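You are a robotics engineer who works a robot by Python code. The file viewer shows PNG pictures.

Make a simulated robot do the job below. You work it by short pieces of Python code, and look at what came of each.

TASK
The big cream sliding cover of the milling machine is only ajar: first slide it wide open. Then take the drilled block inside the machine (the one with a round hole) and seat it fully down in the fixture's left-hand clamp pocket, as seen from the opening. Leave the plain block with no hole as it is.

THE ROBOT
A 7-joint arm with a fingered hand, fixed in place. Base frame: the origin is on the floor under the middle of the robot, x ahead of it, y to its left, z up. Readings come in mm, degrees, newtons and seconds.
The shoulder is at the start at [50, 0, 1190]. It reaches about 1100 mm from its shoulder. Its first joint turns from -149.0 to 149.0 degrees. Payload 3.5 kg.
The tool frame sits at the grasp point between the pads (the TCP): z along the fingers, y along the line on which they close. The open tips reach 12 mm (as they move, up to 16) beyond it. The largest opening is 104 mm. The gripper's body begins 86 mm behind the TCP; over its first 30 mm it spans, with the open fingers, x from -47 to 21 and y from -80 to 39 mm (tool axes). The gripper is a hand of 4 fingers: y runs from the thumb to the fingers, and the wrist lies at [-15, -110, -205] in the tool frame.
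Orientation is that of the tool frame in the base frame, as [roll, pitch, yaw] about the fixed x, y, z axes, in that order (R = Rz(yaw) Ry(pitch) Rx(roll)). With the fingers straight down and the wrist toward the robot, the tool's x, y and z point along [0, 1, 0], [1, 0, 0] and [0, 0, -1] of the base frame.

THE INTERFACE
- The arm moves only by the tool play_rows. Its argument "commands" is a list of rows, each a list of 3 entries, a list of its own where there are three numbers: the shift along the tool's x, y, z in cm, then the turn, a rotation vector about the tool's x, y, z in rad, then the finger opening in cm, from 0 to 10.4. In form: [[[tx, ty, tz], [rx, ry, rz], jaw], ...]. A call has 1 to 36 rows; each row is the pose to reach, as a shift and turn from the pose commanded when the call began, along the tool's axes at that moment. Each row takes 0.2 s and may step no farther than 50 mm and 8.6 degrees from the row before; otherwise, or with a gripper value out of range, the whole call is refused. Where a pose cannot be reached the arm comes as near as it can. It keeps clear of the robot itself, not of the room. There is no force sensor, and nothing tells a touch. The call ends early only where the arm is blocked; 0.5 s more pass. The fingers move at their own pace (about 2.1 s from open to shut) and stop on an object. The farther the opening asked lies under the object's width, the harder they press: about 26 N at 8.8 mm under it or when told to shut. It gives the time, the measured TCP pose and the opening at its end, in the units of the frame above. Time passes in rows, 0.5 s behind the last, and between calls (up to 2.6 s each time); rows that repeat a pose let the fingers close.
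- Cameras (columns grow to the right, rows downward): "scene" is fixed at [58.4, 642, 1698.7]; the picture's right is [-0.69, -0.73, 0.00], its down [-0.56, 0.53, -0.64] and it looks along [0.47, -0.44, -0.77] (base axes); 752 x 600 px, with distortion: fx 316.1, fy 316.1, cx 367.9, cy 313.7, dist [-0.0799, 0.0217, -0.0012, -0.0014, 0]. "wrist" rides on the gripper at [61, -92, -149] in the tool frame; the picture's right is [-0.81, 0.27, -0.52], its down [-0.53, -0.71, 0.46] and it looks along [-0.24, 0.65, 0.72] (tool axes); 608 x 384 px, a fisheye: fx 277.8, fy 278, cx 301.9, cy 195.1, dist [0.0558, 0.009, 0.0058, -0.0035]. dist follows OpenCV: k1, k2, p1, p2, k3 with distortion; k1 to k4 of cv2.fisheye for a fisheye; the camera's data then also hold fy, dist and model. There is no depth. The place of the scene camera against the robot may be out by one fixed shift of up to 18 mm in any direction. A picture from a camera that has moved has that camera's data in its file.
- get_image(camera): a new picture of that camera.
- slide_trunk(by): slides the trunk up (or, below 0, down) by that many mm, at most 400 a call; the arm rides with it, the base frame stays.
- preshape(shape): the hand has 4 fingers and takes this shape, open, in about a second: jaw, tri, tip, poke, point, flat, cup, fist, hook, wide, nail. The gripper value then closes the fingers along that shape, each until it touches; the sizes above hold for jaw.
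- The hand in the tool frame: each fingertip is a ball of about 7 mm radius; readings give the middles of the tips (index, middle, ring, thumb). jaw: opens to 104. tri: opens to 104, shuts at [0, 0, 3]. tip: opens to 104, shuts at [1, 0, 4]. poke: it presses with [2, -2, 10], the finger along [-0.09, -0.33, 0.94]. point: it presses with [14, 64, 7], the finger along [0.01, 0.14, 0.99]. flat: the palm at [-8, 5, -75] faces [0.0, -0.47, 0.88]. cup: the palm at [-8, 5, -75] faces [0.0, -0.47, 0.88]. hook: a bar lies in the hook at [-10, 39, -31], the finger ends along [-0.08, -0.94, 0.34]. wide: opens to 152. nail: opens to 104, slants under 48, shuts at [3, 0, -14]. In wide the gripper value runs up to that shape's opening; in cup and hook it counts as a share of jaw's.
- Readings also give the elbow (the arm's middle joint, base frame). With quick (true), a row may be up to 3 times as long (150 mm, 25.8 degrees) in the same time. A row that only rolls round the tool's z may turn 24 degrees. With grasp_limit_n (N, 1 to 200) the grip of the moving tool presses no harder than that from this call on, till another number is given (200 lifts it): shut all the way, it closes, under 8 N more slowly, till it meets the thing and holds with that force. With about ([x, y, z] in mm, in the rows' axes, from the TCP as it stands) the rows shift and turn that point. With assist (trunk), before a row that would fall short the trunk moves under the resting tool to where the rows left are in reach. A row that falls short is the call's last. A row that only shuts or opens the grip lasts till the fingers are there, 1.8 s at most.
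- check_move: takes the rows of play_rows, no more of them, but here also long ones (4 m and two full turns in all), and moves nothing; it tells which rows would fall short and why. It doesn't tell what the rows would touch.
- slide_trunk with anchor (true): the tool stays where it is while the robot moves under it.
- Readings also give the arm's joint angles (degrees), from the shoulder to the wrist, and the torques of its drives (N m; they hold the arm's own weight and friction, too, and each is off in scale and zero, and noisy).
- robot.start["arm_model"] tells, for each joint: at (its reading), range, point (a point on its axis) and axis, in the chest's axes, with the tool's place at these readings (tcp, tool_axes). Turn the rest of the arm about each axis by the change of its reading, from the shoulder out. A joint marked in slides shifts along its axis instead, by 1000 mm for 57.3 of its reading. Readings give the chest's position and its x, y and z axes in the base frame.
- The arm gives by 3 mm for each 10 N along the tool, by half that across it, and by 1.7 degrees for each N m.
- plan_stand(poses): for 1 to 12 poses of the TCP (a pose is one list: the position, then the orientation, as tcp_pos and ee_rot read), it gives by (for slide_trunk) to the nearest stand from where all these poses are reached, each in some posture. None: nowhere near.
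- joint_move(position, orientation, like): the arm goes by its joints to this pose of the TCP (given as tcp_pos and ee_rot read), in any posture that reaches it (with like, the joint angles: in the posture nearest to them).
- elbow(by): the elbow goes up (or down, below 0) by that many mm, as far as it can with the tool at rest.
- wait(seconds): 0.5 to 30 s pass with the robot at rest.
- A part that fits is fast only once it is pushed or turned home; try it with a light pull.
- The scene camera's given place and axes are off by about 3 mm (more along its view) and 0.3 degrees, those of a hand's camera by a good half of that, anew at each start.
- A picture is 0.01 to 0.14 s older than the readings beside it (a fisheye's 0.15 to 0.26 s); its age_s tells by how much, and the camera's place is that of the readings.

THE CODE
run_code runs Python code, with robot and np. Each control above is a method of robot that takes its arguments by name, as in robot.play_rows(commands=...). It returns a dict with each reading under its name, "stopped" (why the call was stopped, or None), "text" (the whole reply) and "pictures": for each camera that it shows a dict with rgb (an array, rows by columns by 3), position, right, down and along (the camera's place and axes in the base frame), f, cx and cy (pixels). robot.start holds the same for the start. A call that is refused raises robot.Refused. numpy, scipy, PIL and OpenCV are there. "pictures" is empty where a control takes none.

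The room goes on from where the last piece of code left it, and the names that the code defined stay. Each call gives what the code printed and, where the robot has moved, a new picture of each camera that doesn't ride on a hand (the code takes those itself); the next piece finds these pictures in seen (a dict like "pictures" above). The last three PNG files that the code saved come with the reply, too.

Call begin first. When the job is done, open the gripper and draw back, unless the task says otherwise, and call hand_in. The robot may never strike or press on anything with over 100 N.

Request:
begin()

```text
The code runs in /workdir/runs/start0.
time: 0.0
tcp_pos: [591.4, -255.7, 1253.0]
ee_rot: [-180.0, 0.0, 89.9]
grip_width: 103.9
shape: jaw
fingertips: [[5.7, 57.4, 3.7], [-11.1, 59.1, 3.7], [-27.9, 59.4, -0.2], [0.1, -59.2, 2.2]]
joint angles: [32.1, 117.8, 5.0, 5.0, 18.7, -85.5, -28.2]
joint torques: [0.36, 12.65, 19.84, 14.83, 0.24, 0.95, 0.06]
elbow: [404.6, -223.0, 1412.9]
trunk travel left (down, up): [-675.0, 35.0]
chest position: [-1.1, -0.0, 1190.6]
chest axes: [[1.0, 0.0, 0.0005], [0.0, 1.0, 0.0], [-0.0005, 0.0, 1.0]]
at 0 s; pictures: scene
```

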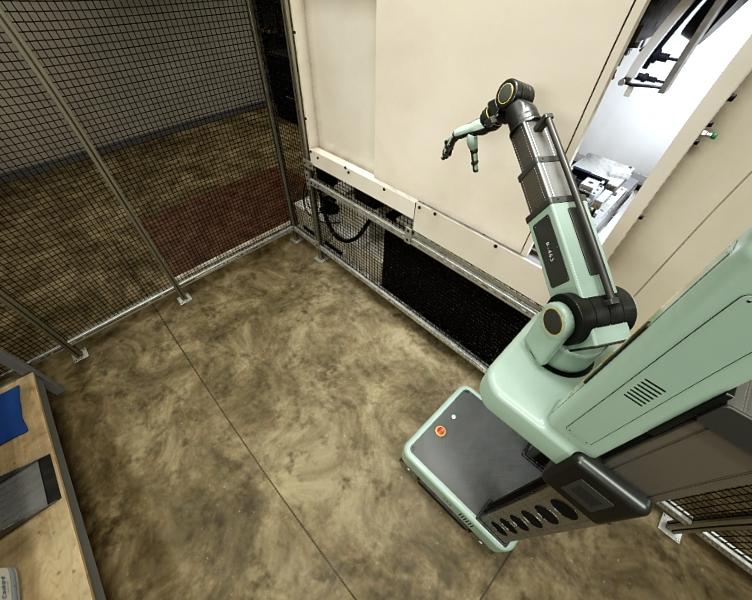

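```python
from PIL import Image
import json
s=robot.start
for k,v in s.items():
    if k!='pictures': print(k, v)
for k,p in s['pictures'].items():
    print(k,{a:b for a,b in p.items() if a!='rgb'})
w=robot.get_image(camera='wrist')
print(w['text'])
p=w['pictures']['wrist']
print({a:b for a,b in p.items() if a!='rgb'})
Image.fromarray(p['rgb']).resize((1216,768),Image.LANCZOS).save('w.png')
sc=s['pictures']['scene']['rgb']
Image.fromarray(sc).crop((500,0,752,300)).resize((1008,1200),Image.LANCZOS).save('s.png')
```

```text
stopped None
text time: 0.0
tcp_pos: [591.4, -255.7, 1253.0]
ee_rot: [-180.0, 0.0, 89.9]
grip_width: 103.9
shape: jaw
fingertips: [[5.7, 57.4, 3.7], [-11.1, 59.1, 3.7], [-27.9, 59.4, -0.2], [0.1, -59.2, 2.2]]
joint angles: [32.1, 117.8, 5.0, 5.0, 18.7, -85.5, -28.2]
joint torques: [0.36, 12.65, 19.84, 14.83, 0.24, 0.95, 0.06]
elbow: [404.6, -223.0, 1412.9]
trunk travel left (down, up): [-675.0, 35.0]
chest position: [-1.1, -0.0, 1190.6]
chest axes: [[1.0, 0.0, 0.0005], [0.0, 1.0, 0.0], [-0.0005, 0.0, 1.0]]
time 0.0
tcp_pos [591.4, -255.7, 1253.0]
ee_rot [-180.0, 0.0, 89.9]
grip_width 103.9
shape jaw
fingertips [[5.7, 57.4, 3.7], [-11.1, 59.1, 3.7], [-27.9, 59.4, -0.2], [0.1, -59.2, 2.2]]
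joint angles [32.1, 117.8, 5.0, 5.0, 18.7, -85.5, -28.2]
joint torques [0.36, 12.65, 19.84, 14.83, 0.24, 0.95, 0.06]
elbow [404.6, -223.0, 1412.9]
trunk travel left (down, up) [-675.0, 35.0]
chest position [-1.1, -0.0, 1190.6]
chest axes [[1.0, 0.0, 0.0005], [0.0, 1.0, 0.0], [-0.0005, 0.0, 1.0]]
arm_model {'at': [32.14, 117.82, 5.02, 5.02, 18.73, -85.52, -28.15], 'range': [[-147.0, 147.0], [38.0, 138.0], [0.0, 14.0], [0.0, 14.0], [-164.0, 164.0], [-115.0, 115.0], [-172.0, 172.0]], 'point': [[50.5, 0.0, -129.4], [50.6, 0.0, 0.6], [326.0, -173.0, 172.1], [406.7, -223.7, 222.3], [406.7, -223.7, 222.3], [481.6, -270.7, 268.9], [520.7, -270.7, 217.0]], 'axis': [[-0.0005, 0.0, -1.0], [-0.5319, -0.8468, 0.0003], [0.7491, -0.4705, 0.4663], [0.7491, -0.4705, 0.4663], [0.7491, -0.4705, 0.4663], [-0.377, -0.8817, -0.2838], [0.6015, -0.0001, -0.7989]], 'slides': [False, False, True, True, False, False, False], 'tcp': [592.0, -255.7, 63.6], 'tool_axes': [[0.0001, 1.0, 0.0], [1.0, -0.0001, -0.0005], [-0.0005, 0.0, -1.0]]}
scene {'position': array([  58.4,  642. , 1698.7]), 'right': array([-0.6875, -0.7262,  0.    ]), 'down': array([-0.5569,  0.5272, -0.6417]), 'along': array([ 0.466 , -0.4412, -0.7669]), 'f': 316.1, 'cx': 367.9, 'cy': 313.7, 'fy': 316.1, 'dist': array([-0.0799,  0.0217, -0.0012, -0.0014,  0.    ]), 'model': 'radial', 'age_s': 0.101}
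wrist {'position': array([ 500.2, -195.5, 1401.1]), 'right': array([ 0.275 , -0.8101,  0.5177]), 'down': array([-0.7126, -0.5332, -0.4558]), 'along': array([ 0.6454, -0.2435, -0.724 ]), 'f': 277.8, 'cx': 301.9, 'cy': 195.1, 'fy': 278.0, 'dist': array([ 0.0558,  0.009 ,  0.0058, -0.0035]), 'model': 'fisheye', 'age_s': 0.188}
taken
{'position': array([ 500.2, -195.5, 1401.1]), 'right': array([ 0.275 , -0.8101,  0.5177]), 'down': array([-0.7126, -0.5332, -0.4558]), 'along': array([ 0.6454, -0.2435, -0.724 ]), 'f': 277.8, 'cx': 301.9, 'cy': 195.1, 'fy': 278.0, 'dist': array([ 0.0558,  0.009 ,  0.0058, -0.0035]), 'model': 'fisheye', 'age_s': 0.188}
at 0 s; pictures: w.png, s.png
```

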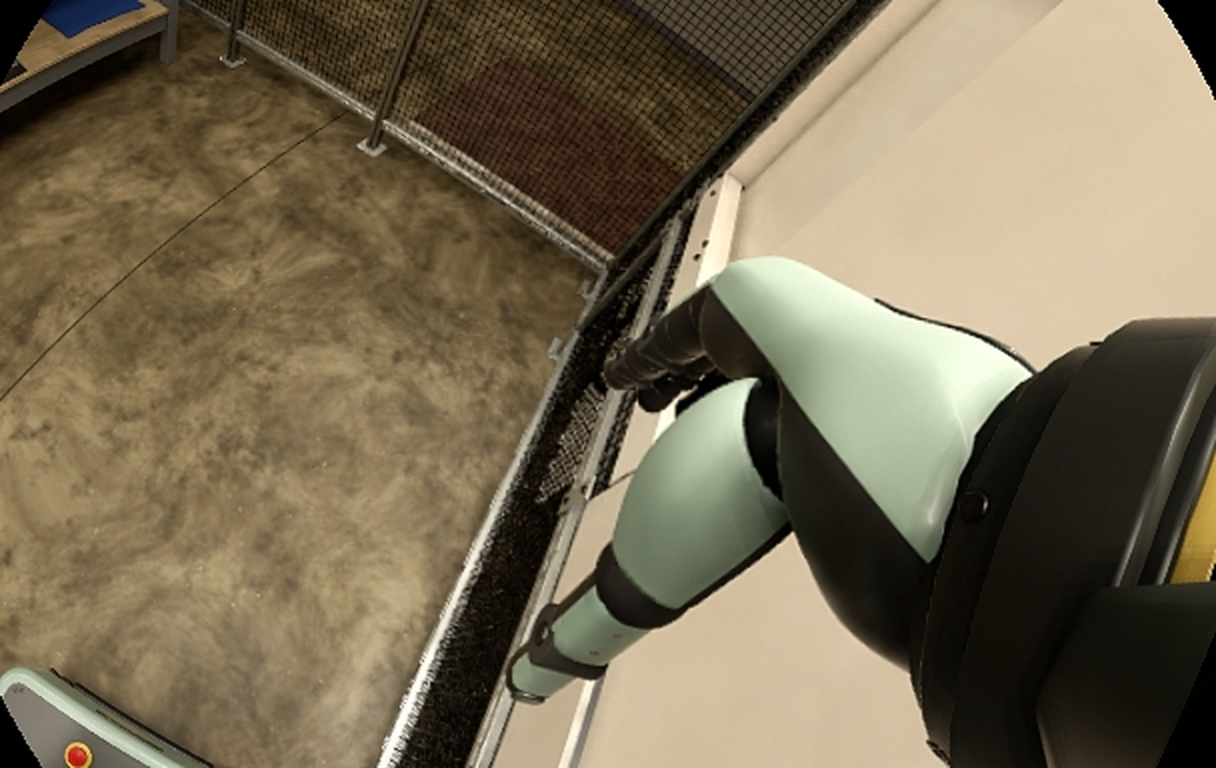

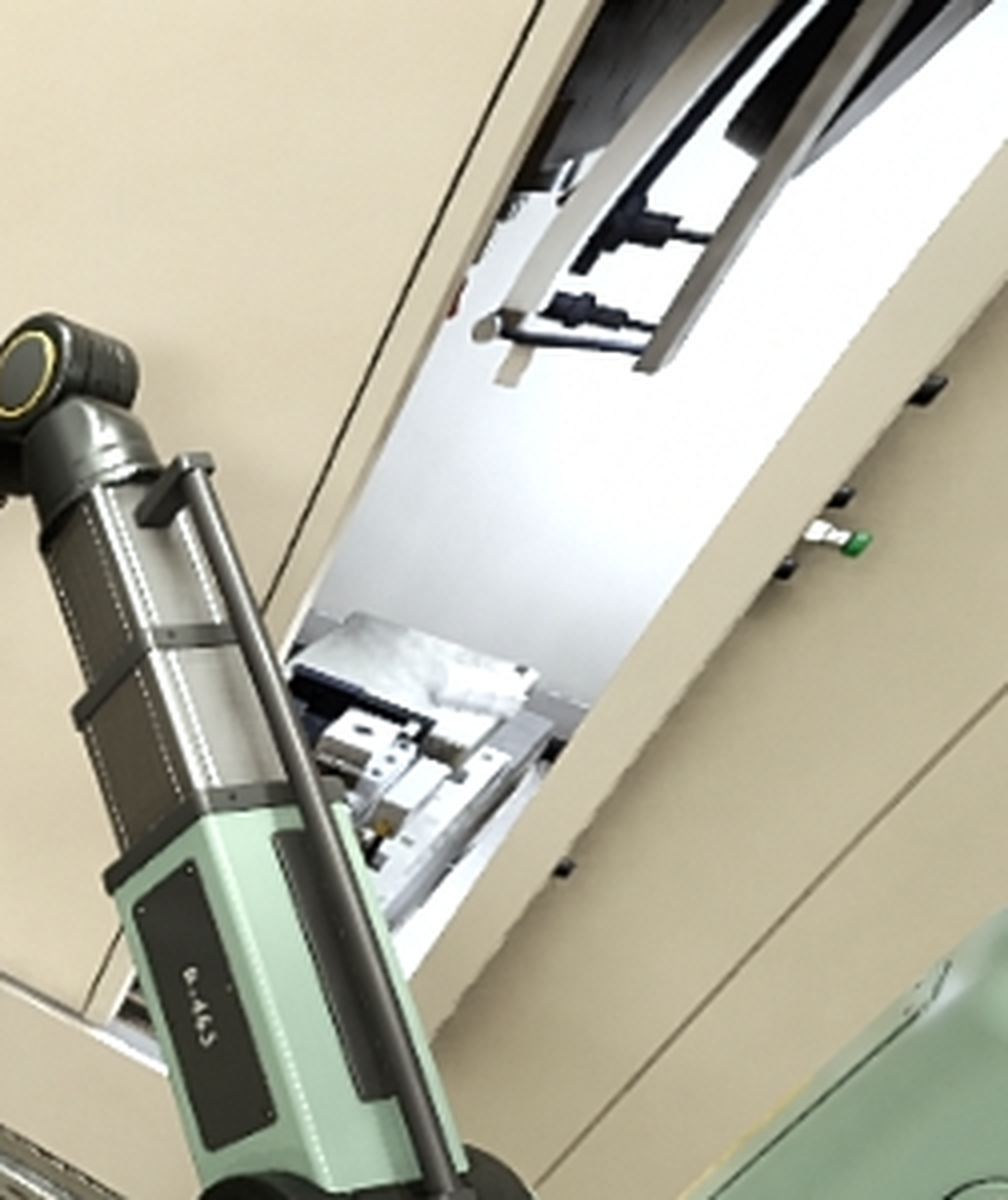

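```python
import cv2
from scipy.spatial.transform import Rotation as Rot
from PIL import ImageDraw
np.set_printoptions(precision=1,suppress=True,linewidth=160)
def ray(p,u,v):
    K=np.array([[p['f'],0,p['cx']],[0,p['fy'],p['cy']],[0,0,1.]])
    if p['model']=='fisheye':
        x=(u-p['cx'])/p['f'];y=(v-p['cy'])/p['fy'];td=np.hypot(x,y);k=p['dist'];t=td
        for i in range(30):
            f=t*(1+k[0]*t**2+k[1]*t**4+k[2]*t**6+k[3]*t**8)-td
            df=1+3*k[0]*t**2+5*k[1]*t**4+7*k[2]*t**6+9*k[3]*t**8
            t-=f/df
        c=np.array([np.sin(t)*x/max(td,1e-9),np.sin(t)*y/max(td,1e-9),np.cos(t)])
    else:
        q=cv2.undistortPointsIter(np.array([[[u,v]]],float),K,np.array(p['dist'],float),None,None,(3,100,1e-9))[0,0]
        c=np.array([q[0],q[1],1.])
    d=c[0]*p['right']+c[1]*p['down']+c[2]*p['along']
    return np.array(p['position'],float),d/np.linalg.norm(d)
def proj(p,X):
    X=np.atleast_2d(np.array(X,float))-p['position']
    c=np.stack([X@p['right'],X@p['down'],X@p['along']],1)
    k=p['dist']
    if p['model']=='fisheye':
        r=np.hypot(c[:,0],c[:,1]);t=np.arctan2(r,c[:,2])
        td=t*(1+k[0]*t**2+k[1]*t**4+k[2]*t**6+k[3]*t**8)
        x=c[:,0]/np.maximum(r,1e-9)*td;y=c[:,1]/np.maximum(r,1e-9)*td
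    else:
        a=c[:,0]/c[:,2];b=c[:,1]/c[:,2];r2=a*a+b*b
        g=1+k[0]*r2+k[1]*r2**2+k[4]*r2**3
        x=a*g+2*k[2]*a*b+k[3]*(r2+2*a*a);y=b*g+k[2]*(r2+2*b*b)+2*k[3]*a*b
    return np.stack([x*p['f']+p['cx'],y*p['fy']+p['cy']],1)
def hit(p,u,v,ax,val):
    o,d=ray(p,u,v);return o+d*(val-o[ax])/d[ax]
def tri(obs):
    A=np.zeros((3,3));b=np.zeros(3);rs=[]
    for p,u,v in obs:
        o,d=ray(p,u,v);M=np.eye(3)-np.outer(d,d);A+=M;b+=M@o;rs.append((o,M))
    X=np.linalg.solve(A,b)
    return X,np.array([np.linalg.norm(M@(X-o)) for o,M in rs])
def crop(p,box,sc,name,grid=True,pts=None,gamma=1):
    a=p['rgb']
    if gamma!=1: a=(255*(a/255.)**gamma).astype(np.uint8)
    im=Image.fromarray(a).crop(box).resize((int((box[2]-box[0])*sc),int((box[3]-box[1])*sc)),Image.BICUBIC)
    d=ImageDraw.Draw(im)
    if grid:
        st=50 if sc<3 else (20 if sc<6 else 10)
        for u in range((box[0]//st+1)*st,box[2],st):
            x=(u+.5-box[0])*sc;d.line([x,0,x,8],fill=(255,0,0));d.text((x+2,8),str(u),fill=(255,0,0))
        for v in range((box[1]//st+1)*st,box[3],st):
            y=(v+.5-box[1])*sc;d.line([0,y,8,y],fill=(255,0,0));d.text((10,y-5),str(v),fill=(255,0,0))
    if pts is not None:
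        for u,v in proj(p,pts):
            x=(u+.5-box[0])*sc;y=(v+.5-box[1])*sc
            d.ellipse([x-2,y-2,x+2,y+2],fill=(255,0,255))
    im.save(name)
S0=s['pictures']['scene'];W0=p
for uv in [(320,259),(296,240),(184,300),(80,357),(672,528),(400,320),(480,367)]:
    print(uv,hit(S0,*uv,2,0))
print(tri([(S0,320,259),(W0,277,174)]))
print(tri([(S0,296,240),(W0,293,145)]))
print(tri([(S0,184,300),(W0,186,74)]))
print(tri([(S0,318,148),(W0,371,92)]))
print(tri([(S0,414,231),(W0,293,248)]))
crop(S0,(280,0,752,360),2.5,'s.png')
```

```text
(320, 259) [1787.2 -452.4   -0. ]
(296, 240) [2136.9 -456.9    0. ]
(184, 300) [2127.9  568.7    0. ]
(80, 357) [2122.2 1300.8    0. ]
(672, 528) [-849.9 -470.2    0. ]
(400, 320) [ 897.1 -457.2    0. ]
(480, 367) [ 297.5 -544.2   -0. ]
(array([1766.7, -439.4,   20.2]), array([0.1, 0.1]))
(array([2122.9, -450.1,    9.7]), array([1.4, 1.4]))
(array([2184. ,  566.6,  -47.7]), array([1.2, 1.2]))
(array([1692.6, -491.1,  910. ]), array([2.4, 2.4]))
(array([ 880.7, -447.4,  751.8]), array([9.9, 9.9]))
at 0 s; pictures: s.png
```

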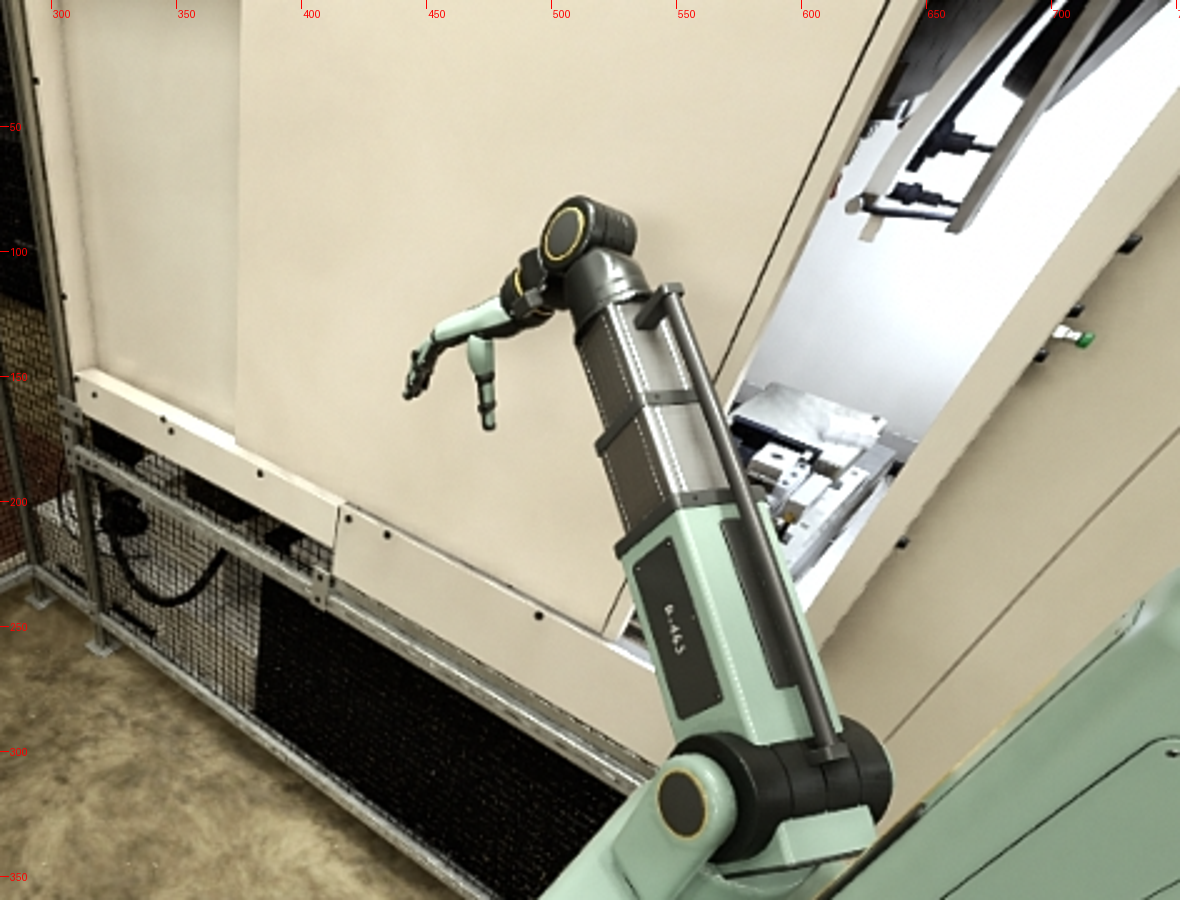

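```python
def c2(x,y): return (280+x/2.5-.5,y/2.5-.5)
for nm,xy in [('doorline bot',(603,632)),('doorline top',(886,2)),('edge bot',(618,636)),('edge top',(925,2)),('far edge bot',(237,436)),('far edge top',(240,2)),('frame end',(92,368)),('jamb',(1178,92)),('jamb2',(810,610)),('jambf',(1178,180)),('jambf2',(820,650)),('btn',(1085,340)),('sill',(650,665))]:
    print(nm,[hit(S0,*c2(*xy),1,y) for y in (-460,-500,-540)])
AM=robot.start['arm_model']
def fk(q,chest=None,full=False):
    pts=[np.array(a,float) for a in AM['point']];ax=[np.array(a,float)/np.linalg.norm(a) for a in AM['axis']]
    T=np.eye(4);out=[]
    for i in range(7):
        dq=np.radians(q[i]-AM['at'][i]);M=np.eye(4)
        if AM['slides'][i]: M[:3,3]=ax[i]*dq*1000
        else:
            R=Rot.from_rotvec(ax[i]*dq).as_matrix();M[:3,:3]=R;M[:3,3]=pts[i]-R@pts[i]
        T=T@M;out.append(T[:3,:3]@pts[i]+T[:3,3])
    P=T[:3,:3]@np.array(AM['tcp'])+T[:3,3];R=T[:3,:3]@np.array(AM['tool_axes']).T
    c=np.array([-1.1,0,1190.6]) if chest is None else np.array(chest)
    return (P+c,R,np.array(out)+c) if full else (P+c,R)
P,R,J=fk(s['joint angles'],full=True);print(P,R,J)
print((J-P)@R)
```

```text
doorline bot [array([ 346.3, -460. ,  919.7]), array([ 356.7, -500. ,  891.4]), array([ 367.1, -540. ,  863.1])]
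doorline top [array([ 345.6, -460. , 1644.4]), array([ 356.1, -500. , 1642.4]), array([ 366.5, -540. , 1640.4])]
edge bot [array([ 322.6, -460. ,  926. ]), array([ 332.1, -500. ,  898. ]), array([ 341.7, -540. ,  870. ])]
edge top [array([ 315.5, -460. , 1645.3]), array([ 324.8, -500. , 1643.3]), array([ 334.1, -540. , 1641.4])]
far edge bot [array([1174.2, -460. ,  936.4]), array([1214.7, -500. ,  908.7]), array([1255.2, -540. ,  881.1])]
far edge top [array([1179.5, -460. , 1599.6]), array([1220.2, -500. , 1596. ]), array([1260.9, -540. , 1592.4])]
frame end [array([1663.3, -460. ,  932.2]), array([1721.6, -500. ,  904.4]), array([1779.8, -540. ,  876.6])]
jamb [array([ 113.8, -460. , 1600.3]), array([ 115.8, -500. , 1596.8]), array([ 117.8, -540. , 1593.2])]
jamb2 [array([ 114.7, -460. , 1096.3]), array([ 116.7, -500. , 1074.5]), array([ 118.8, -540. , 1052.6])]
jambf [array([  74.1, -460. , 1553. ]), array([  74.6, -500. , 1547.7]), array([  75.2, -540. , 1542.4])]
jambf2 [array([  77.3, -460. , 1052.8]), array([  78. , -500. , 1029.3]), array([  78.6, -540. , 1005.9])]
btn [array([  51.3, -460. , 1442.5]), array([  51. , -500. , 1433.2]), array([  50.8, -540. , 1423.9])]
sill [array([ 259.7, -460. ,  907.3]), array([ 267. , -500. ,  878.5]), array([ 274.3, -540. ,  849.8])]
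[ 590.6 -255.2 1253.7] [[-0.  1. -0.]
 [ 1.  0. -0.]
 [-0. -0. -1.]] [[  49.4    0.  1061.2]
 [  49.5    0.  1191.2]
 [ 324.8 -172.7 1362.4]
 [ 405.3 -223.2 1412.4]
 [ 405.3 -223.2 1412.4]
 [ 480.2 -270.1 1459. ]
 [ 519.3 -270.1 1407.1]]
[[ 255.9 -540.8  192.6]
 [ 255.8 -540.8   62.6]
 [  82.7 -265.8 -108.6]
 [  32.1 -185.4 -158.7]
 [  32.1 -185.4 -158.7]
 [ -15.  -110.5 -205.2]
 [ -15.   -71.4 -153.4]]
at 0 s; pictures: none, as the robot has not moved
```

```python
from scipy.optimize import least_squares
ST={'r':robot.start,'jaw':10.4}
def cur():
    r=ST['r'];return np.array(r['tcp_pos'],float),Rot.from_euler('xyz',r['ee_rot'],degrees=True).as_matrix()
def eul(R): return Rot.from_matrix(R).as_euler('xyz',degrees=True)
def show(r):
    print('t',r['time'],'tcp',r['tcp_pos'],'rot',r['ee_rot'],'w',r['grip_width'],'stop',r['stopped']);print('  q',r['joint angles'],'tq',r['joint torques'],'chest',r['chest position'])
def upd(r,v=True):
    ST['r']=r
    if v: show(r)
    return r
LO=np.array([a for a,b in AM['range']]);HI=np.array([b for a,b in AM['range']])
def ik(P,R,q0=None,chest=None):
    q0=np.array(ST['r']['joint angles'] if q0 is None else q0,float)
    chest=ST['r']['chest position'] if chest is None else chest
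    ex=lambda x:np.array([x[0],x[1],x[2],x[2],x[3],x[4],x[5]])
    def f(x):
        p,r=fk(ex(x),chest);return np.r_[p-P,200*Rot.from_matrix(r@R.T).as_rotvec()]
    x0=q0[[0,1,2,4,5,6]]
    o=least_squares(f,x0,method='lm')
    q=ex(o.x);return q,np.linalg.norm(o.fun),np.min(np.minimum(q-LO,HI-q)*np.array([1,1,5,5,1,1,1]))
CAMP=np.array([61,-92,-149.])
P0,R0=cur()
CAMR=R0.T@np.stack([W0['right'],W0['down'],W0['along']],1)
CAMP=R0.T@(W0['position']-P0);print(CAMP,CAMR*100)
HAND=[((6,59,3),10),((-28,60,0),10),((0,-60,2),10),((-11,55,-50),35),((-10,-20,-90),45),((-15,-71,-153),50),((-15,-110,-205),65),((61,-92,-149),35)]
def handpts(P,R): return np.array([P+R@np.array(a,float) for a,b in HAND]),np.array([b for a,b in HAND])
def rows_to(P,R,jaw,step=25,ang=5,frm=None):
    P0,R0=cur() if frm is None else frm
    d=R0.T@(np.array(P,float)-P0);rv=Rot.from_matrix(R0.T@R).as_rotvec()
    n=int(max(1,np.ceil(np.linalg.norm(d)/step),np.ceil(np.degrees(np.linalg.norm(rv))/ang)))
    return [[(d*i/n/10).tolist(),(rv*i/n).tolist(),float(jaw)] for i in range(1,n+1)]
def pathcheck(P,R,n=8):
    P0,R0=cur();rv=Rot.from_matrix(R0.T@R).as_rotvec();q=None
    for i in range(1,n+1):
        p=P0+(np.array(P)-P0)*i/n;r=R0@Rot.from_rotvec(rv*i/n).as_matrix()
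        q,e,m=ik(p,r,q);h,rad=handpts(p,r);print(q,round(e,1),round(m,1),'ymin',round((h[:,1]-rad).min()))
def viewpose(C,T,pix=(170,190),roll=0):
    _,d=ray(W0,*pix);dt=R00.T@d
    w=np.array(T,float)-C;w/=np.linalg.norm(w)
    R=Rot.align_vectors([w,[0,0,-1]],[dt,[0,0,1]],weights=[1e6,1])[0].as_matrix()
    R=Rot.from_rotvec(w*np.radians(roll)).as_matrix()@R
    return np.array(C,float)-R@CAMP,R
R00=R0.copy()
for C in [(330,-170,1420),(380,-190,1400),(300,-200,1450)]:
  for roll in range(-120,121,30):
    P,R=viewpose(np.array(C),(260,-600,1100),roll=roll)
    q,e,m=ik(P,R);h,rad=handpts(P,R);print(C,roll,P,q,round(e,1),round(m,1),round((h[:,1]-rad).min()))
```

```text
[  60.   -91.3 -148.1] [[-81.  -53.4 -24.2]
 [ 27.6 -71.2  64.6]
 [-51.8  45.6  72.4]]
(330, -170, 1420) -120 [ 331.7 -351.6 1390.2] [ 26.4 132.9   2.    2.  -49.5 -90.7 -57.8] 0.0 5.1 -401
(330, -170, 1420) -90 [ 286.7 -347.  1393.8] [ 28.7 135.9   1.4   1.4 -54.6 -91.4 -32. ] 0.0 2.1 -409
(330, -170, 1420) -60 [ 247.8 -329.4 1378.7] [ 29.3 138.    0.6   0.6 -60.1 -95.2  -5. ] 0.0 -0.0 -395
(330, -170, 1420) -30 [ 225.2 -303.6 1349. ] [  27.5  138.6   -0.4   -0.4  -65.3 -101.9   23.8] 0.0 -1.8 -369
(330, -170, 1420) 0 [ 225.1 -276.6 1312.7] [  23.4  136.9   -1.1   -1.1  -68.1 -110.3   55.7] 0.0 -5.6 -338
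(330, -170, 1420) 30 [ 247.5 -255.4 1279.4] [  18.7  133.    -1.4   -1.4  -65.7 -117.6   91.8] 0.0 -7.2 -305
(330, -170, 1420) 60 [ 286.4 -245.9 1258.1] [  15.4  128.3   -1.2   -1.2  -58.  -120.2  130.5] 0.0 -6.0 -280
(330, -170, 1420) 90 [ 331.3 -250.6 1254.5] [  14.3  124.8   -0.5   -0.5  310.5 -117.2  167.1] 0.0 -146.5 -269
(330, -170, 1420) 120 [ 370.3 -268.1 1269.6] [  15.1  123.5    0.4    0.4  -44.1 -110.8 -161.2] 0.0 2.1 -287
(380, -190, 1400) -120 [ 359.2 -371.  1374. ] [ 25.9 126.8   2.9   2.9 -55.3 -90.8 -49.6] 0.0 11.2 -426
(380, -190, 1400) -90 [ 315.1 -360.8 1377.7] [ 27.1 129.4   2.2   2.2 -61.1 -92.5 -23.3] 0.0 8.6 -426
(380, -190, 1400) -60 [ 278.5 -338.9 1362.4] [ 26.8 131.    1.3   1.3 -66.7 -97.2   4.3] 0.0 6.4 -404
(380, -190, 1400) -30 [ 259.1 -311.1 1332.2] [  24.7  130.7    0.4    0.4  -70.7 -104.6   33.8] 0.0 1.9 -376
(380, -190, 1400) 0 [ 262.2 -285.  1295.3] [  21.3  128.3   -0.3   -0.3  -71.1 -112.9   66.7] 0.0 -1.3 -342
(380, -190, 1400) 30 [ 286.8 -267.5 1261.5] [  17.9  124.2   -0.4   -0.4  -66.  -118.9  103.5] 0.0 -3.9 -311
(380, -190, 1400) 60 [ 326.4 -263.3 1239.9] [  15.8  120.    -0.    -0.   -57.2 -119.8  141.6] 0.0 -4.8 -291
(380, -190, 1400) 90 [ 370.4 -273.5 1236.3] [  15.5  117.4    0.8    0.8  310.6 -115.7  176.6] 0.0 -146.6 -288
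(380, -190, 1400) 120 [ 407.  -295.4 1251.6] [  16.6  116.8    1.7    1.7  -45.2 -109.  -153. ] 0.0 6.0 -318
(300, -200, 1450) -120 [ 313.2 -378.1 1405.5] [ 34.4 136.4   2.4   2.4 -38.5 -91.  -65.1] 0.0 1.6 -424
(300, -200, 1450) -90 [ 268.  -376.5 1408.9] [ 37.9 139.1   2.    2.  -42.5 -90.8 -39.5] 0.0 -1.1 -438
(300, -200, 1450) -60 [ 228.1 -360.2 1394.8] [ 39.8 141.3   1.2   1.2 -47.3 -93.7 -12.8] 0.0 -3.3 -429
(300, -200, 1450) -30 [ 204.3 -333.5 1367. ] [ 39.  142.4   0.2   0.2 -52.5 -99.6  15.4] 0.0 -4.4 -401
(300, -200, 1450) 0 [ 202.8 -303.6 1332.9] [  35.1  141.9   -0.6   -0.6  -56.7 -107.6   46.2] 0.0 -3.9 -367
(300, -200, 1450) 30 [ 224.1 -278.4 1301.8] [  29.2  139.2   -1.1   -1.1  -57.2 -115.6   80.9] 0.0 -5.3 -331
(300, -200, 1450) 60 [ 262.5 -264.9 1281.9] [  24.   135.2   -1.    -1.   -52.1 -119.8  119. ] 0.0 -4.9 -302
(300, -200, 1450) 90 [ 307.7 -266.4 1278.5] [  21.4  131.6   -0.4   -0.4  315.9 -118.4  156.5] 0.0 -151.9 -286
(300, -200, 1450) 120 [ 347.6 -282.8 1292.6] [  21.4  129.7    0.5    0.5  -37.9 -112.8 -170.3] 0.0 1.7 -304
at 0 s; pictures: none, as the robot has not moved
```

```python
def goto(P,R=None,jaw=None,step=25,ang=5,v=True,**kw):
    if R is None: R=cur()[1]
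    if jaw is None: jaw=ST['jaw']
    ST['jaw']=jaw
    P=np.array(P,float)
    P0,R0=cur();rv=Rot.from_matrix(R0.T@R).as_rotvec()
    n=int(max(1,np.ceil(np.linalg.norm(P-P0)/step),np.ceil(np.degrees(np.linalg.norm(rv))/ang)))
    k=int(np.ceil(n/34))
    for i in range(1,k+1):
        p=P0+(P-P0)*i/k;r=R0@Rot.from_rotvec(rv*i/k).as_matrix()
        res=upd(robot.play_rows(commands=rows_to(p,r,jaw,step,ang,frm=ST.get('cmd')),**kw),v and i==k)
        if res['stopped']:
            ST['cmd']=None;print(res['text']);return res
        ST['cmd']=(p,r)
    return res
PICS={}
def snap(n,sc=2,gamma=1):
    robot_r=robot.get_image(camera='wrist');p=robot_r['pictures']['wrist'];PICS[n]=p
    crop(p,(0,0,608,384),sc,'w_%s.png'%n,gamma=gamma);return p
P,R=viewpose(np.array((420,-170,1400)),(260,-600,1100),roll=-30)
print(P,eul(R));pathcheck(P,R)
goto(P,R)
robot.wait(seconds=0.5)
snap('a');
```

```text
[ 290.  -284.2 1337.2] [150.   16.1 -20.9]
[ 30.5 121.2   3.8   3.8   7.2 -83.4 -17.5] 0.0 16.8 ymin -313
[ 28.1 124.3   2.9   2.9  -5.7 -83.5  -6.7] 0.0 13.7 ymin -324
[ 25.  126.8   2.1   2.1 -19.3 -85.6   3.8] 0.0 10.6 ymin -334
[ 21.7 128.4   1.6   1.6 -33.  -89.4  13.3] 0.0 8.0 ymin -342
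[ 18.8 129.1   1.3   1.3 -46.  -94.3  21.6] 0.0 6.4 ymin -345
[ 17.  129.1   1.1   1.1 -57.8 -99.8  28.6] 0.0 5.6 ymin -346
[  16.6  128.5    1.1    1.1  -68.4 -105.5   34.3] 0.0 5.3 ymin -346
[  17.8  127.8    1.1    1.1  -77.6 -110.8   39. ] 0.0 4.2 ymin -348
t 6.0 tcp [289.9, -285.4, 1337.0] rot [150.4, 16.1, -20.6] w 103.9 stop None
  q [18.1, 128.0, 1.1, 1.1, -77.3, -110.6, 38.7] tq [0.47, 7.73, 25.99, 19.66, -0.84, 1.0, 0.09] chest [-1.3, 0.2, 1190.6]
at 7 s; pictures: scene, w_a.png
```

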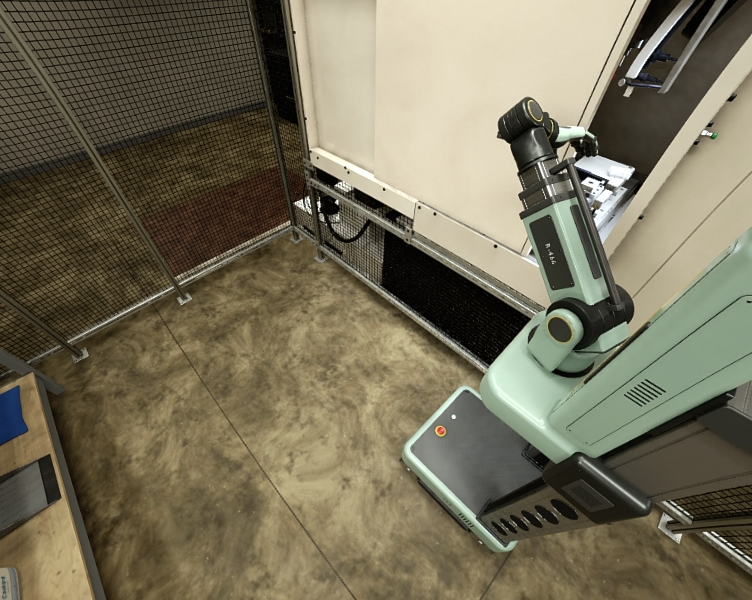

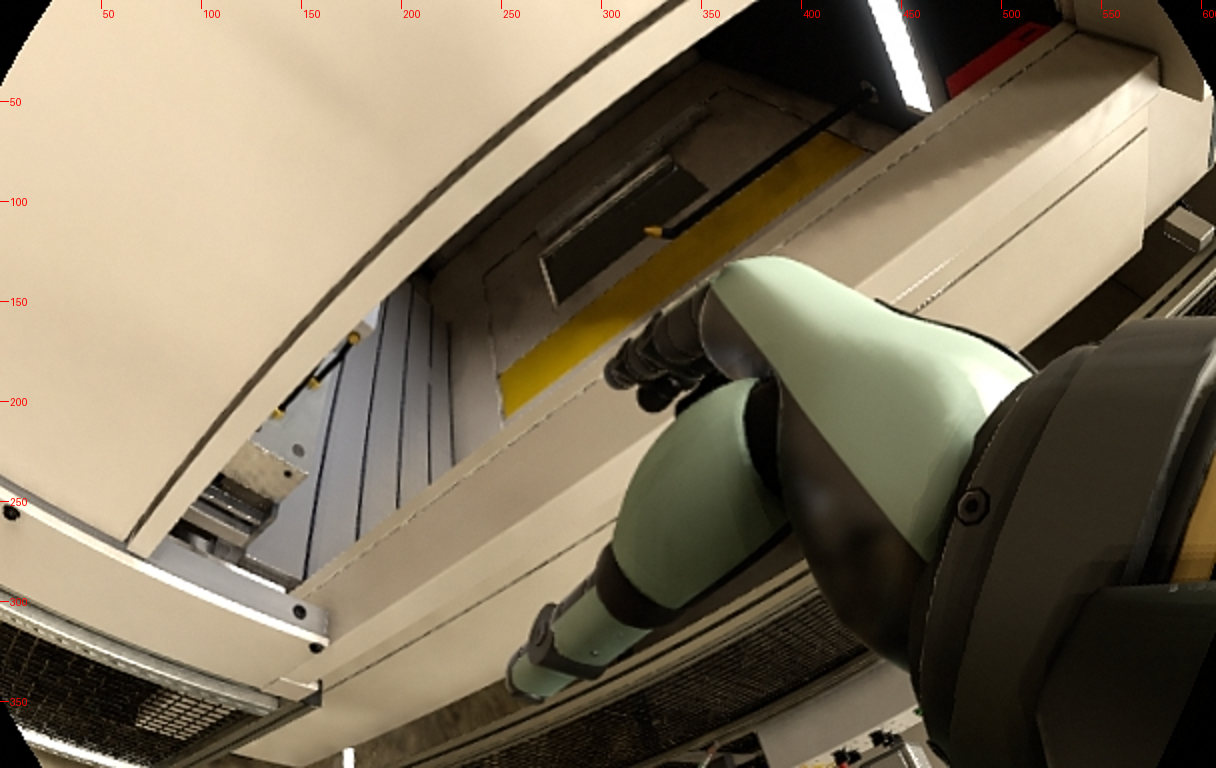

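```python
A=PICS['a']
print('line bot',tri([(S0,*c2(603,632)),(A,63,271)]))
print('edge bot',tri([(S0,*c2(614,638)),(A,73,279)]))
print('screw',tri([(S0,*c2(538,616)),(A,5.5,256)]))
for uv in [(73,279),(125,220),(200,142),(280,75),(370,4)]:
    print('edge',[hit(A,*uv,1,y) for y in (-470,-490,-510)])
for uv in [(63,271),(338,2)]:
    print('line',[hit(A,*uv,1,y) for y in (-470,-490,-510)])
for uv in [(150,291),(250,213),(530,15)]:
    print('jamb',[hit(A,*uv,1,y) for y in (-490,-530,-560)])
crop(A,(0,140,220,340),5,'c.png')
```

```text
line bot (array([ 352.4, -470.4,  909.4]), array([3.8, 3.8]))
edge bot (array([ 331. , -461.9,  914.8]), array([4.3, 4.3]))
screw (array([ 453.9, -450.9,  893.6]), array([2.3, 2.3]))
edge [array([ 331.1, -470. ,  895.8]), array([ 325., -490.,  862.]), array([ 318.8, -510. ,  828.1])]
edge [array([ 329.5, -470. , 1102. ]), array([ 323.2, -490. , 1082. ]), array([ 316.9, -510. , 1062. ])]
edge [array([ 331.3, -470. , 1271.8]), array([ 325.1, -490. , 1263.1]), array([ 319. , -510. , 1254.4])]
edge [array([ 329.2, -470. , 1392.2]), array([ 322.9, -490. , 1391.6]), array([ 316.6, -510. , 1390.9])]
edge [array([ 333.7, -470. , 1518. ]), array([ 327.7, -490. , 1525.7]), array([ 321.7, -510. , 1533.4])]
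line [array([ 355.1, -470. ,  905.5]), array([ 350.5, -490. ,  872.4]), array([ 345.9, -510. ,  839.2])]
line [array([ 355.2, -470. , 1488.3]), array([ 350.6, -490. , 1494.1]), array([ 346.1, -510. , 1499.8])]
jamb [array([ 187.4, -490. ,  939.8]), array([ 157.8, -530. ,  881.9]), array([ 135.7, -560. ,  838.5])]
jamb [array([ 189.5, -490. , 1225.4]), array([ 160.2, -530. , 1203.3]), array([ 138.3, -560. , 1186.8])]
jamb [array([ 181.7, -490. , 1775.4]), array([ 151.5, -530. , 1822.2]), array([ 128.8, -560. , 1857.2])]
at 7 s; pictures: c.png
```

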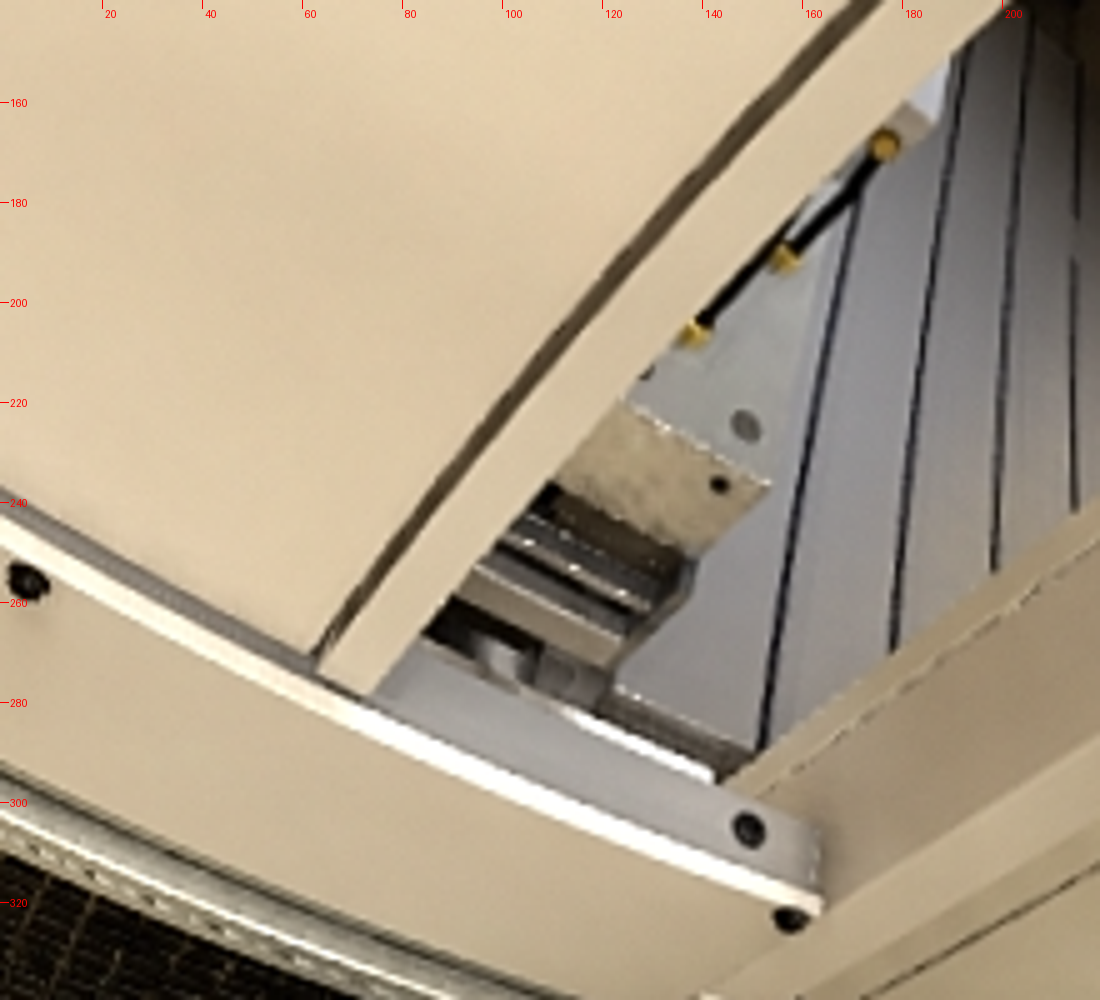

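```python
print([hit(A,163,321,1,y) for y in (-440,-450,-470)])
WR=np.array([-15,-110,-205.])
def Rm(yaw=0,tilt=0,roll=0):
    # yaw 0: tool y -> -Y, x -> +X, z down ; tilt lifts the fingers toward tool y ; yaw about +Z
    B=np.array([[1,0,0],[0,-1,0],[0,0,-1.]])
    return Rot.from_euler('z',yaw,degrees=True).as_matrix()@B@Rot.from_euler('x',-tilt,degrees=True).as_matrix()@Rot.from_euler('z',roll,degrees=True).as_matrix()
R=Rm(12,20);print(R*100)
P=np.array([195,-235,1487])-R@WR;print(P)
pathcheck(P,R)
print(handpts(P,R))
print(robot.check_move(commands=rows_to(P,R,10.4))['text'])
```

```text
[array([ 146.3, -440. ,  931.5]), array([ 136., -450.,  914.]), array([ 115.5, -470. ,  879.1])]
[[ 97.8  19.5   7.1]
 [ 20.8 -91.9 -33.5]
 [  0.   34.2 -94. ]]
[ 245.7 -401.6 1332. ]
[  21.3  129.9    0.8    0.8  -71.9 -106.5   37.3] 0.0 4.1 ymin -365
[  24.9  131.8    0.6    0.6  -66.1 -102.4   35.2] 0.0 2.8 ymin -380
[ 29.2 133.6   0.3   0.3 -59.6 -98.4  32.7] 0.0 1.7 ymin -395
[ 34.2 135.1   0.2   0.2 -52.3 -94.5  29.8] 0.0 0.9 ymin -409
[ 39.7 136.3   0.1   0.1 -44.3 -90.8  26.3] 0.0 0.4 ymin -425
[ 45.6 137.    0.    0.  -35.6 -87.4  22.5] 0.0 0.1 ymin -441
[ 51.9 137.3   0.    0.  -26.3 -84.4  18.2] 0.0 0.2 ymin -457
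[ 58.2 137.    0.1   0.1 -16.7 -81.9  13.5] 0.0 0.7 ymin -473
(array([[ 263.4, -455.6, 1349.3],
       [ 230.1, -462.5, 1352.5],
       [ 234.2, -347.1, 1309.6],
       [ 242.2, -437.7, 1397.8],
       [ 225.7, -355.2, 1409.7],
       [ 206.3, -288.2, 1451.5],
       [ 195. , -235. , 1487. ],
       [ 276.8, -254.5, 1440.5]]), array([10, 10, 10, 35, 45, 50, 65, 35]))
would fall short: row 5, 6, 7 (row 5: joint 3, 4 at its end (1 is at the shoulder); short by 7.0 mm and 2.0 degrees; no clear posture reaches the last pose from here; it does with the tool turned by [15.0, 3.0, 0.0] degrees about the base axes; with assist the robot looks for a place from which the rows are in reach)
fingertips at the last pose, as now bent (base frame): [[263.0, -454.0, 1350.0], [247.0, -459.0, 1350.0], [230.0, -461.0, 1354.0], [234.0, -347.0, 1311.0]]
at 7 s; pictures: scene
```

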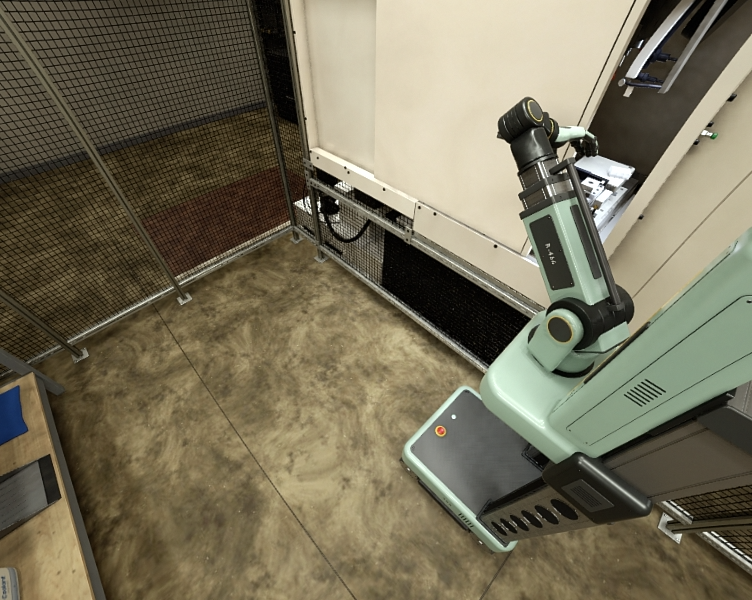

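```python
R=Rm(12,20)
P=np.array([208,-255,1497])-R@WR;print(P)
pathcheck(P,R,4)
c=robot.check_move(commands=rows_to(P,R,0));print(c['text'])
if 'fall short:' not in c['text']:
    goto(P,R,jaw=0.5)
    robot.wait(seconds=0.5)
    snap('b')
```

```text
[ 258.7 -421.6 1342. ]
[  25.5  131.6    0.7    0.7  -65.7 -101.9   35.3] 0.0 3.6 ymin -385
[ 35.  134.5   0.5   0.5 -51.7 -93.6  29.8] 0.0 2.5 ymin -419
[ 46.3 136.    0.5   0.5 -35.1 -86.3  22.7] 0.0 2.0 ymin -456
[ 58.1 135.6   0.8   0.8 -16.8 -80.6  14. ] 0.0 2.4 ymin -493
every row is in reach
fingertips at the last pose, as now bent (base frame): [[276.0, -474.0, 1361.0], [260.0, -479.0, 1360.0], [243.0, -481.0, 1364.0], [247.0, -367.0, 1321.0]]
t 8.8 tcp [259.7, -422.9, 1343.8] rot [159.9, -0.1, 12.1] w 4.1 stop None
  q [58.3, 135.7, 0.9, 0.9, -16.5, -80.7, 13.7] tq [0.44, 7.54, 29.64, 22.34, -0.25, 1.47, 0.03] chest [-1.5, -0.0, 1190.6]
at 9 s; pictures: scene, w_b.png
```

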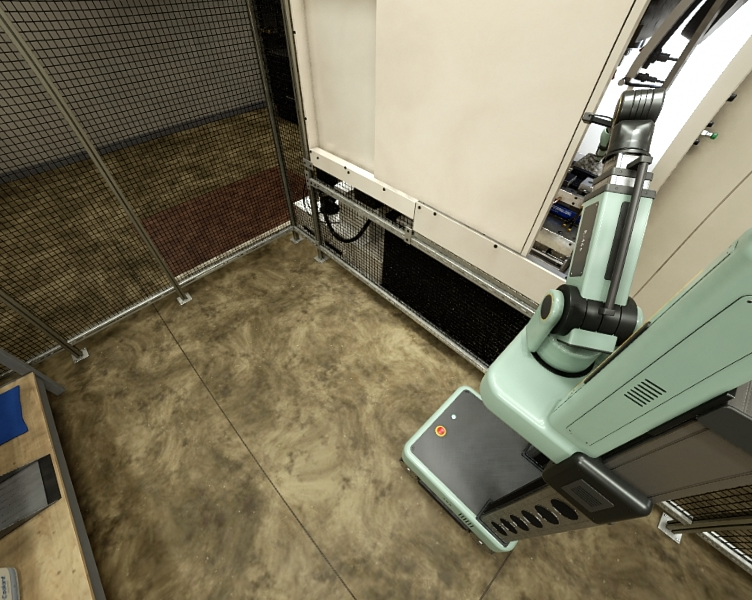

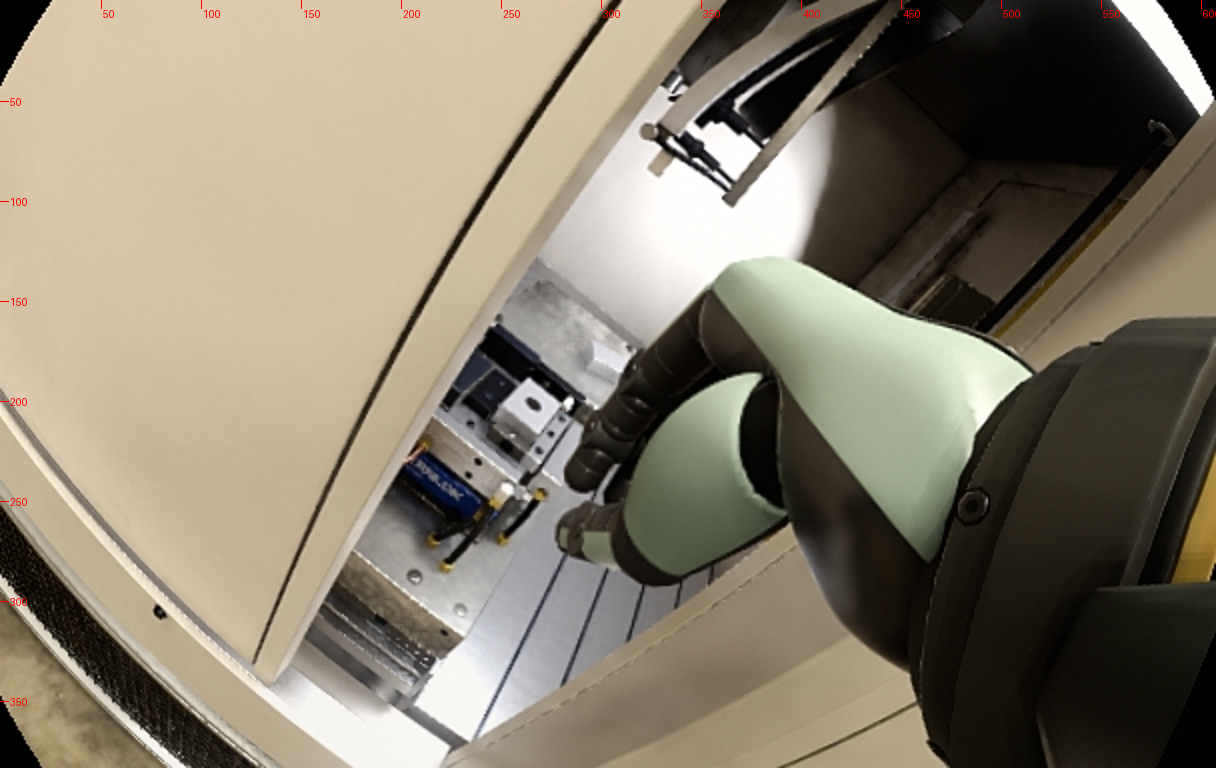

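```python
B=PICS['b'];print(B['position'],A['position'])
print('line bot',tri([(B,126.5,331),(A,63,271)]))
print('edge bot',tri([(B,135,341),(A,73,279)]))
print('screw',tri([(B,79.5,305.5),(A,5.5,256)]))
print('bolt',tri([(B,230,304.5),(A,148.5,224.5)]))
print('hole',tri([(B,221.5,316),(A,143,236)]))
def vline(o1,o2):
    (p,d),(q,e)=ray(*o1),ray(*o2)
    t=np.linalg.solve(np.stack([d[:2],-e[:2]],1),(q-p)[:2]);return p+t[0]*d,q+t[1]*e
print('line',vline((B,200,165),(A,200,110.5)))
crop(B,(180,0,380,200),5,'c.png')
crop(B,(100,180,320,384),5,'d.png')
crop(A,(150,20,350,200),5,'e.png')
```

```text
[ 291.3 -276.8 1451.3] [ 423.4 -170.6 1402. ]
line bot (array([ 357.1, -466.2,  913.8]), array([1.4, 1.4]))
edge bot (array([ 334.1, -464.1,  907.8]), array([1.3, 1.3]))
screw (array([ 455.7, -446.5,  899.5]), array([0.1, 0.1]))
bolt (array([ 233.5, -624.3,  972. ]), array([0.9, 0.9]))
hole (array([ 233.9, -598.5,  958.1]), array([1.2, 1.2]))
line (array([ 359.9, -463.4, 1315.8]), array([ 359.9, -463.4, 1302.9]))
at 9 s; pictures: c.png, d.png, e.png
```

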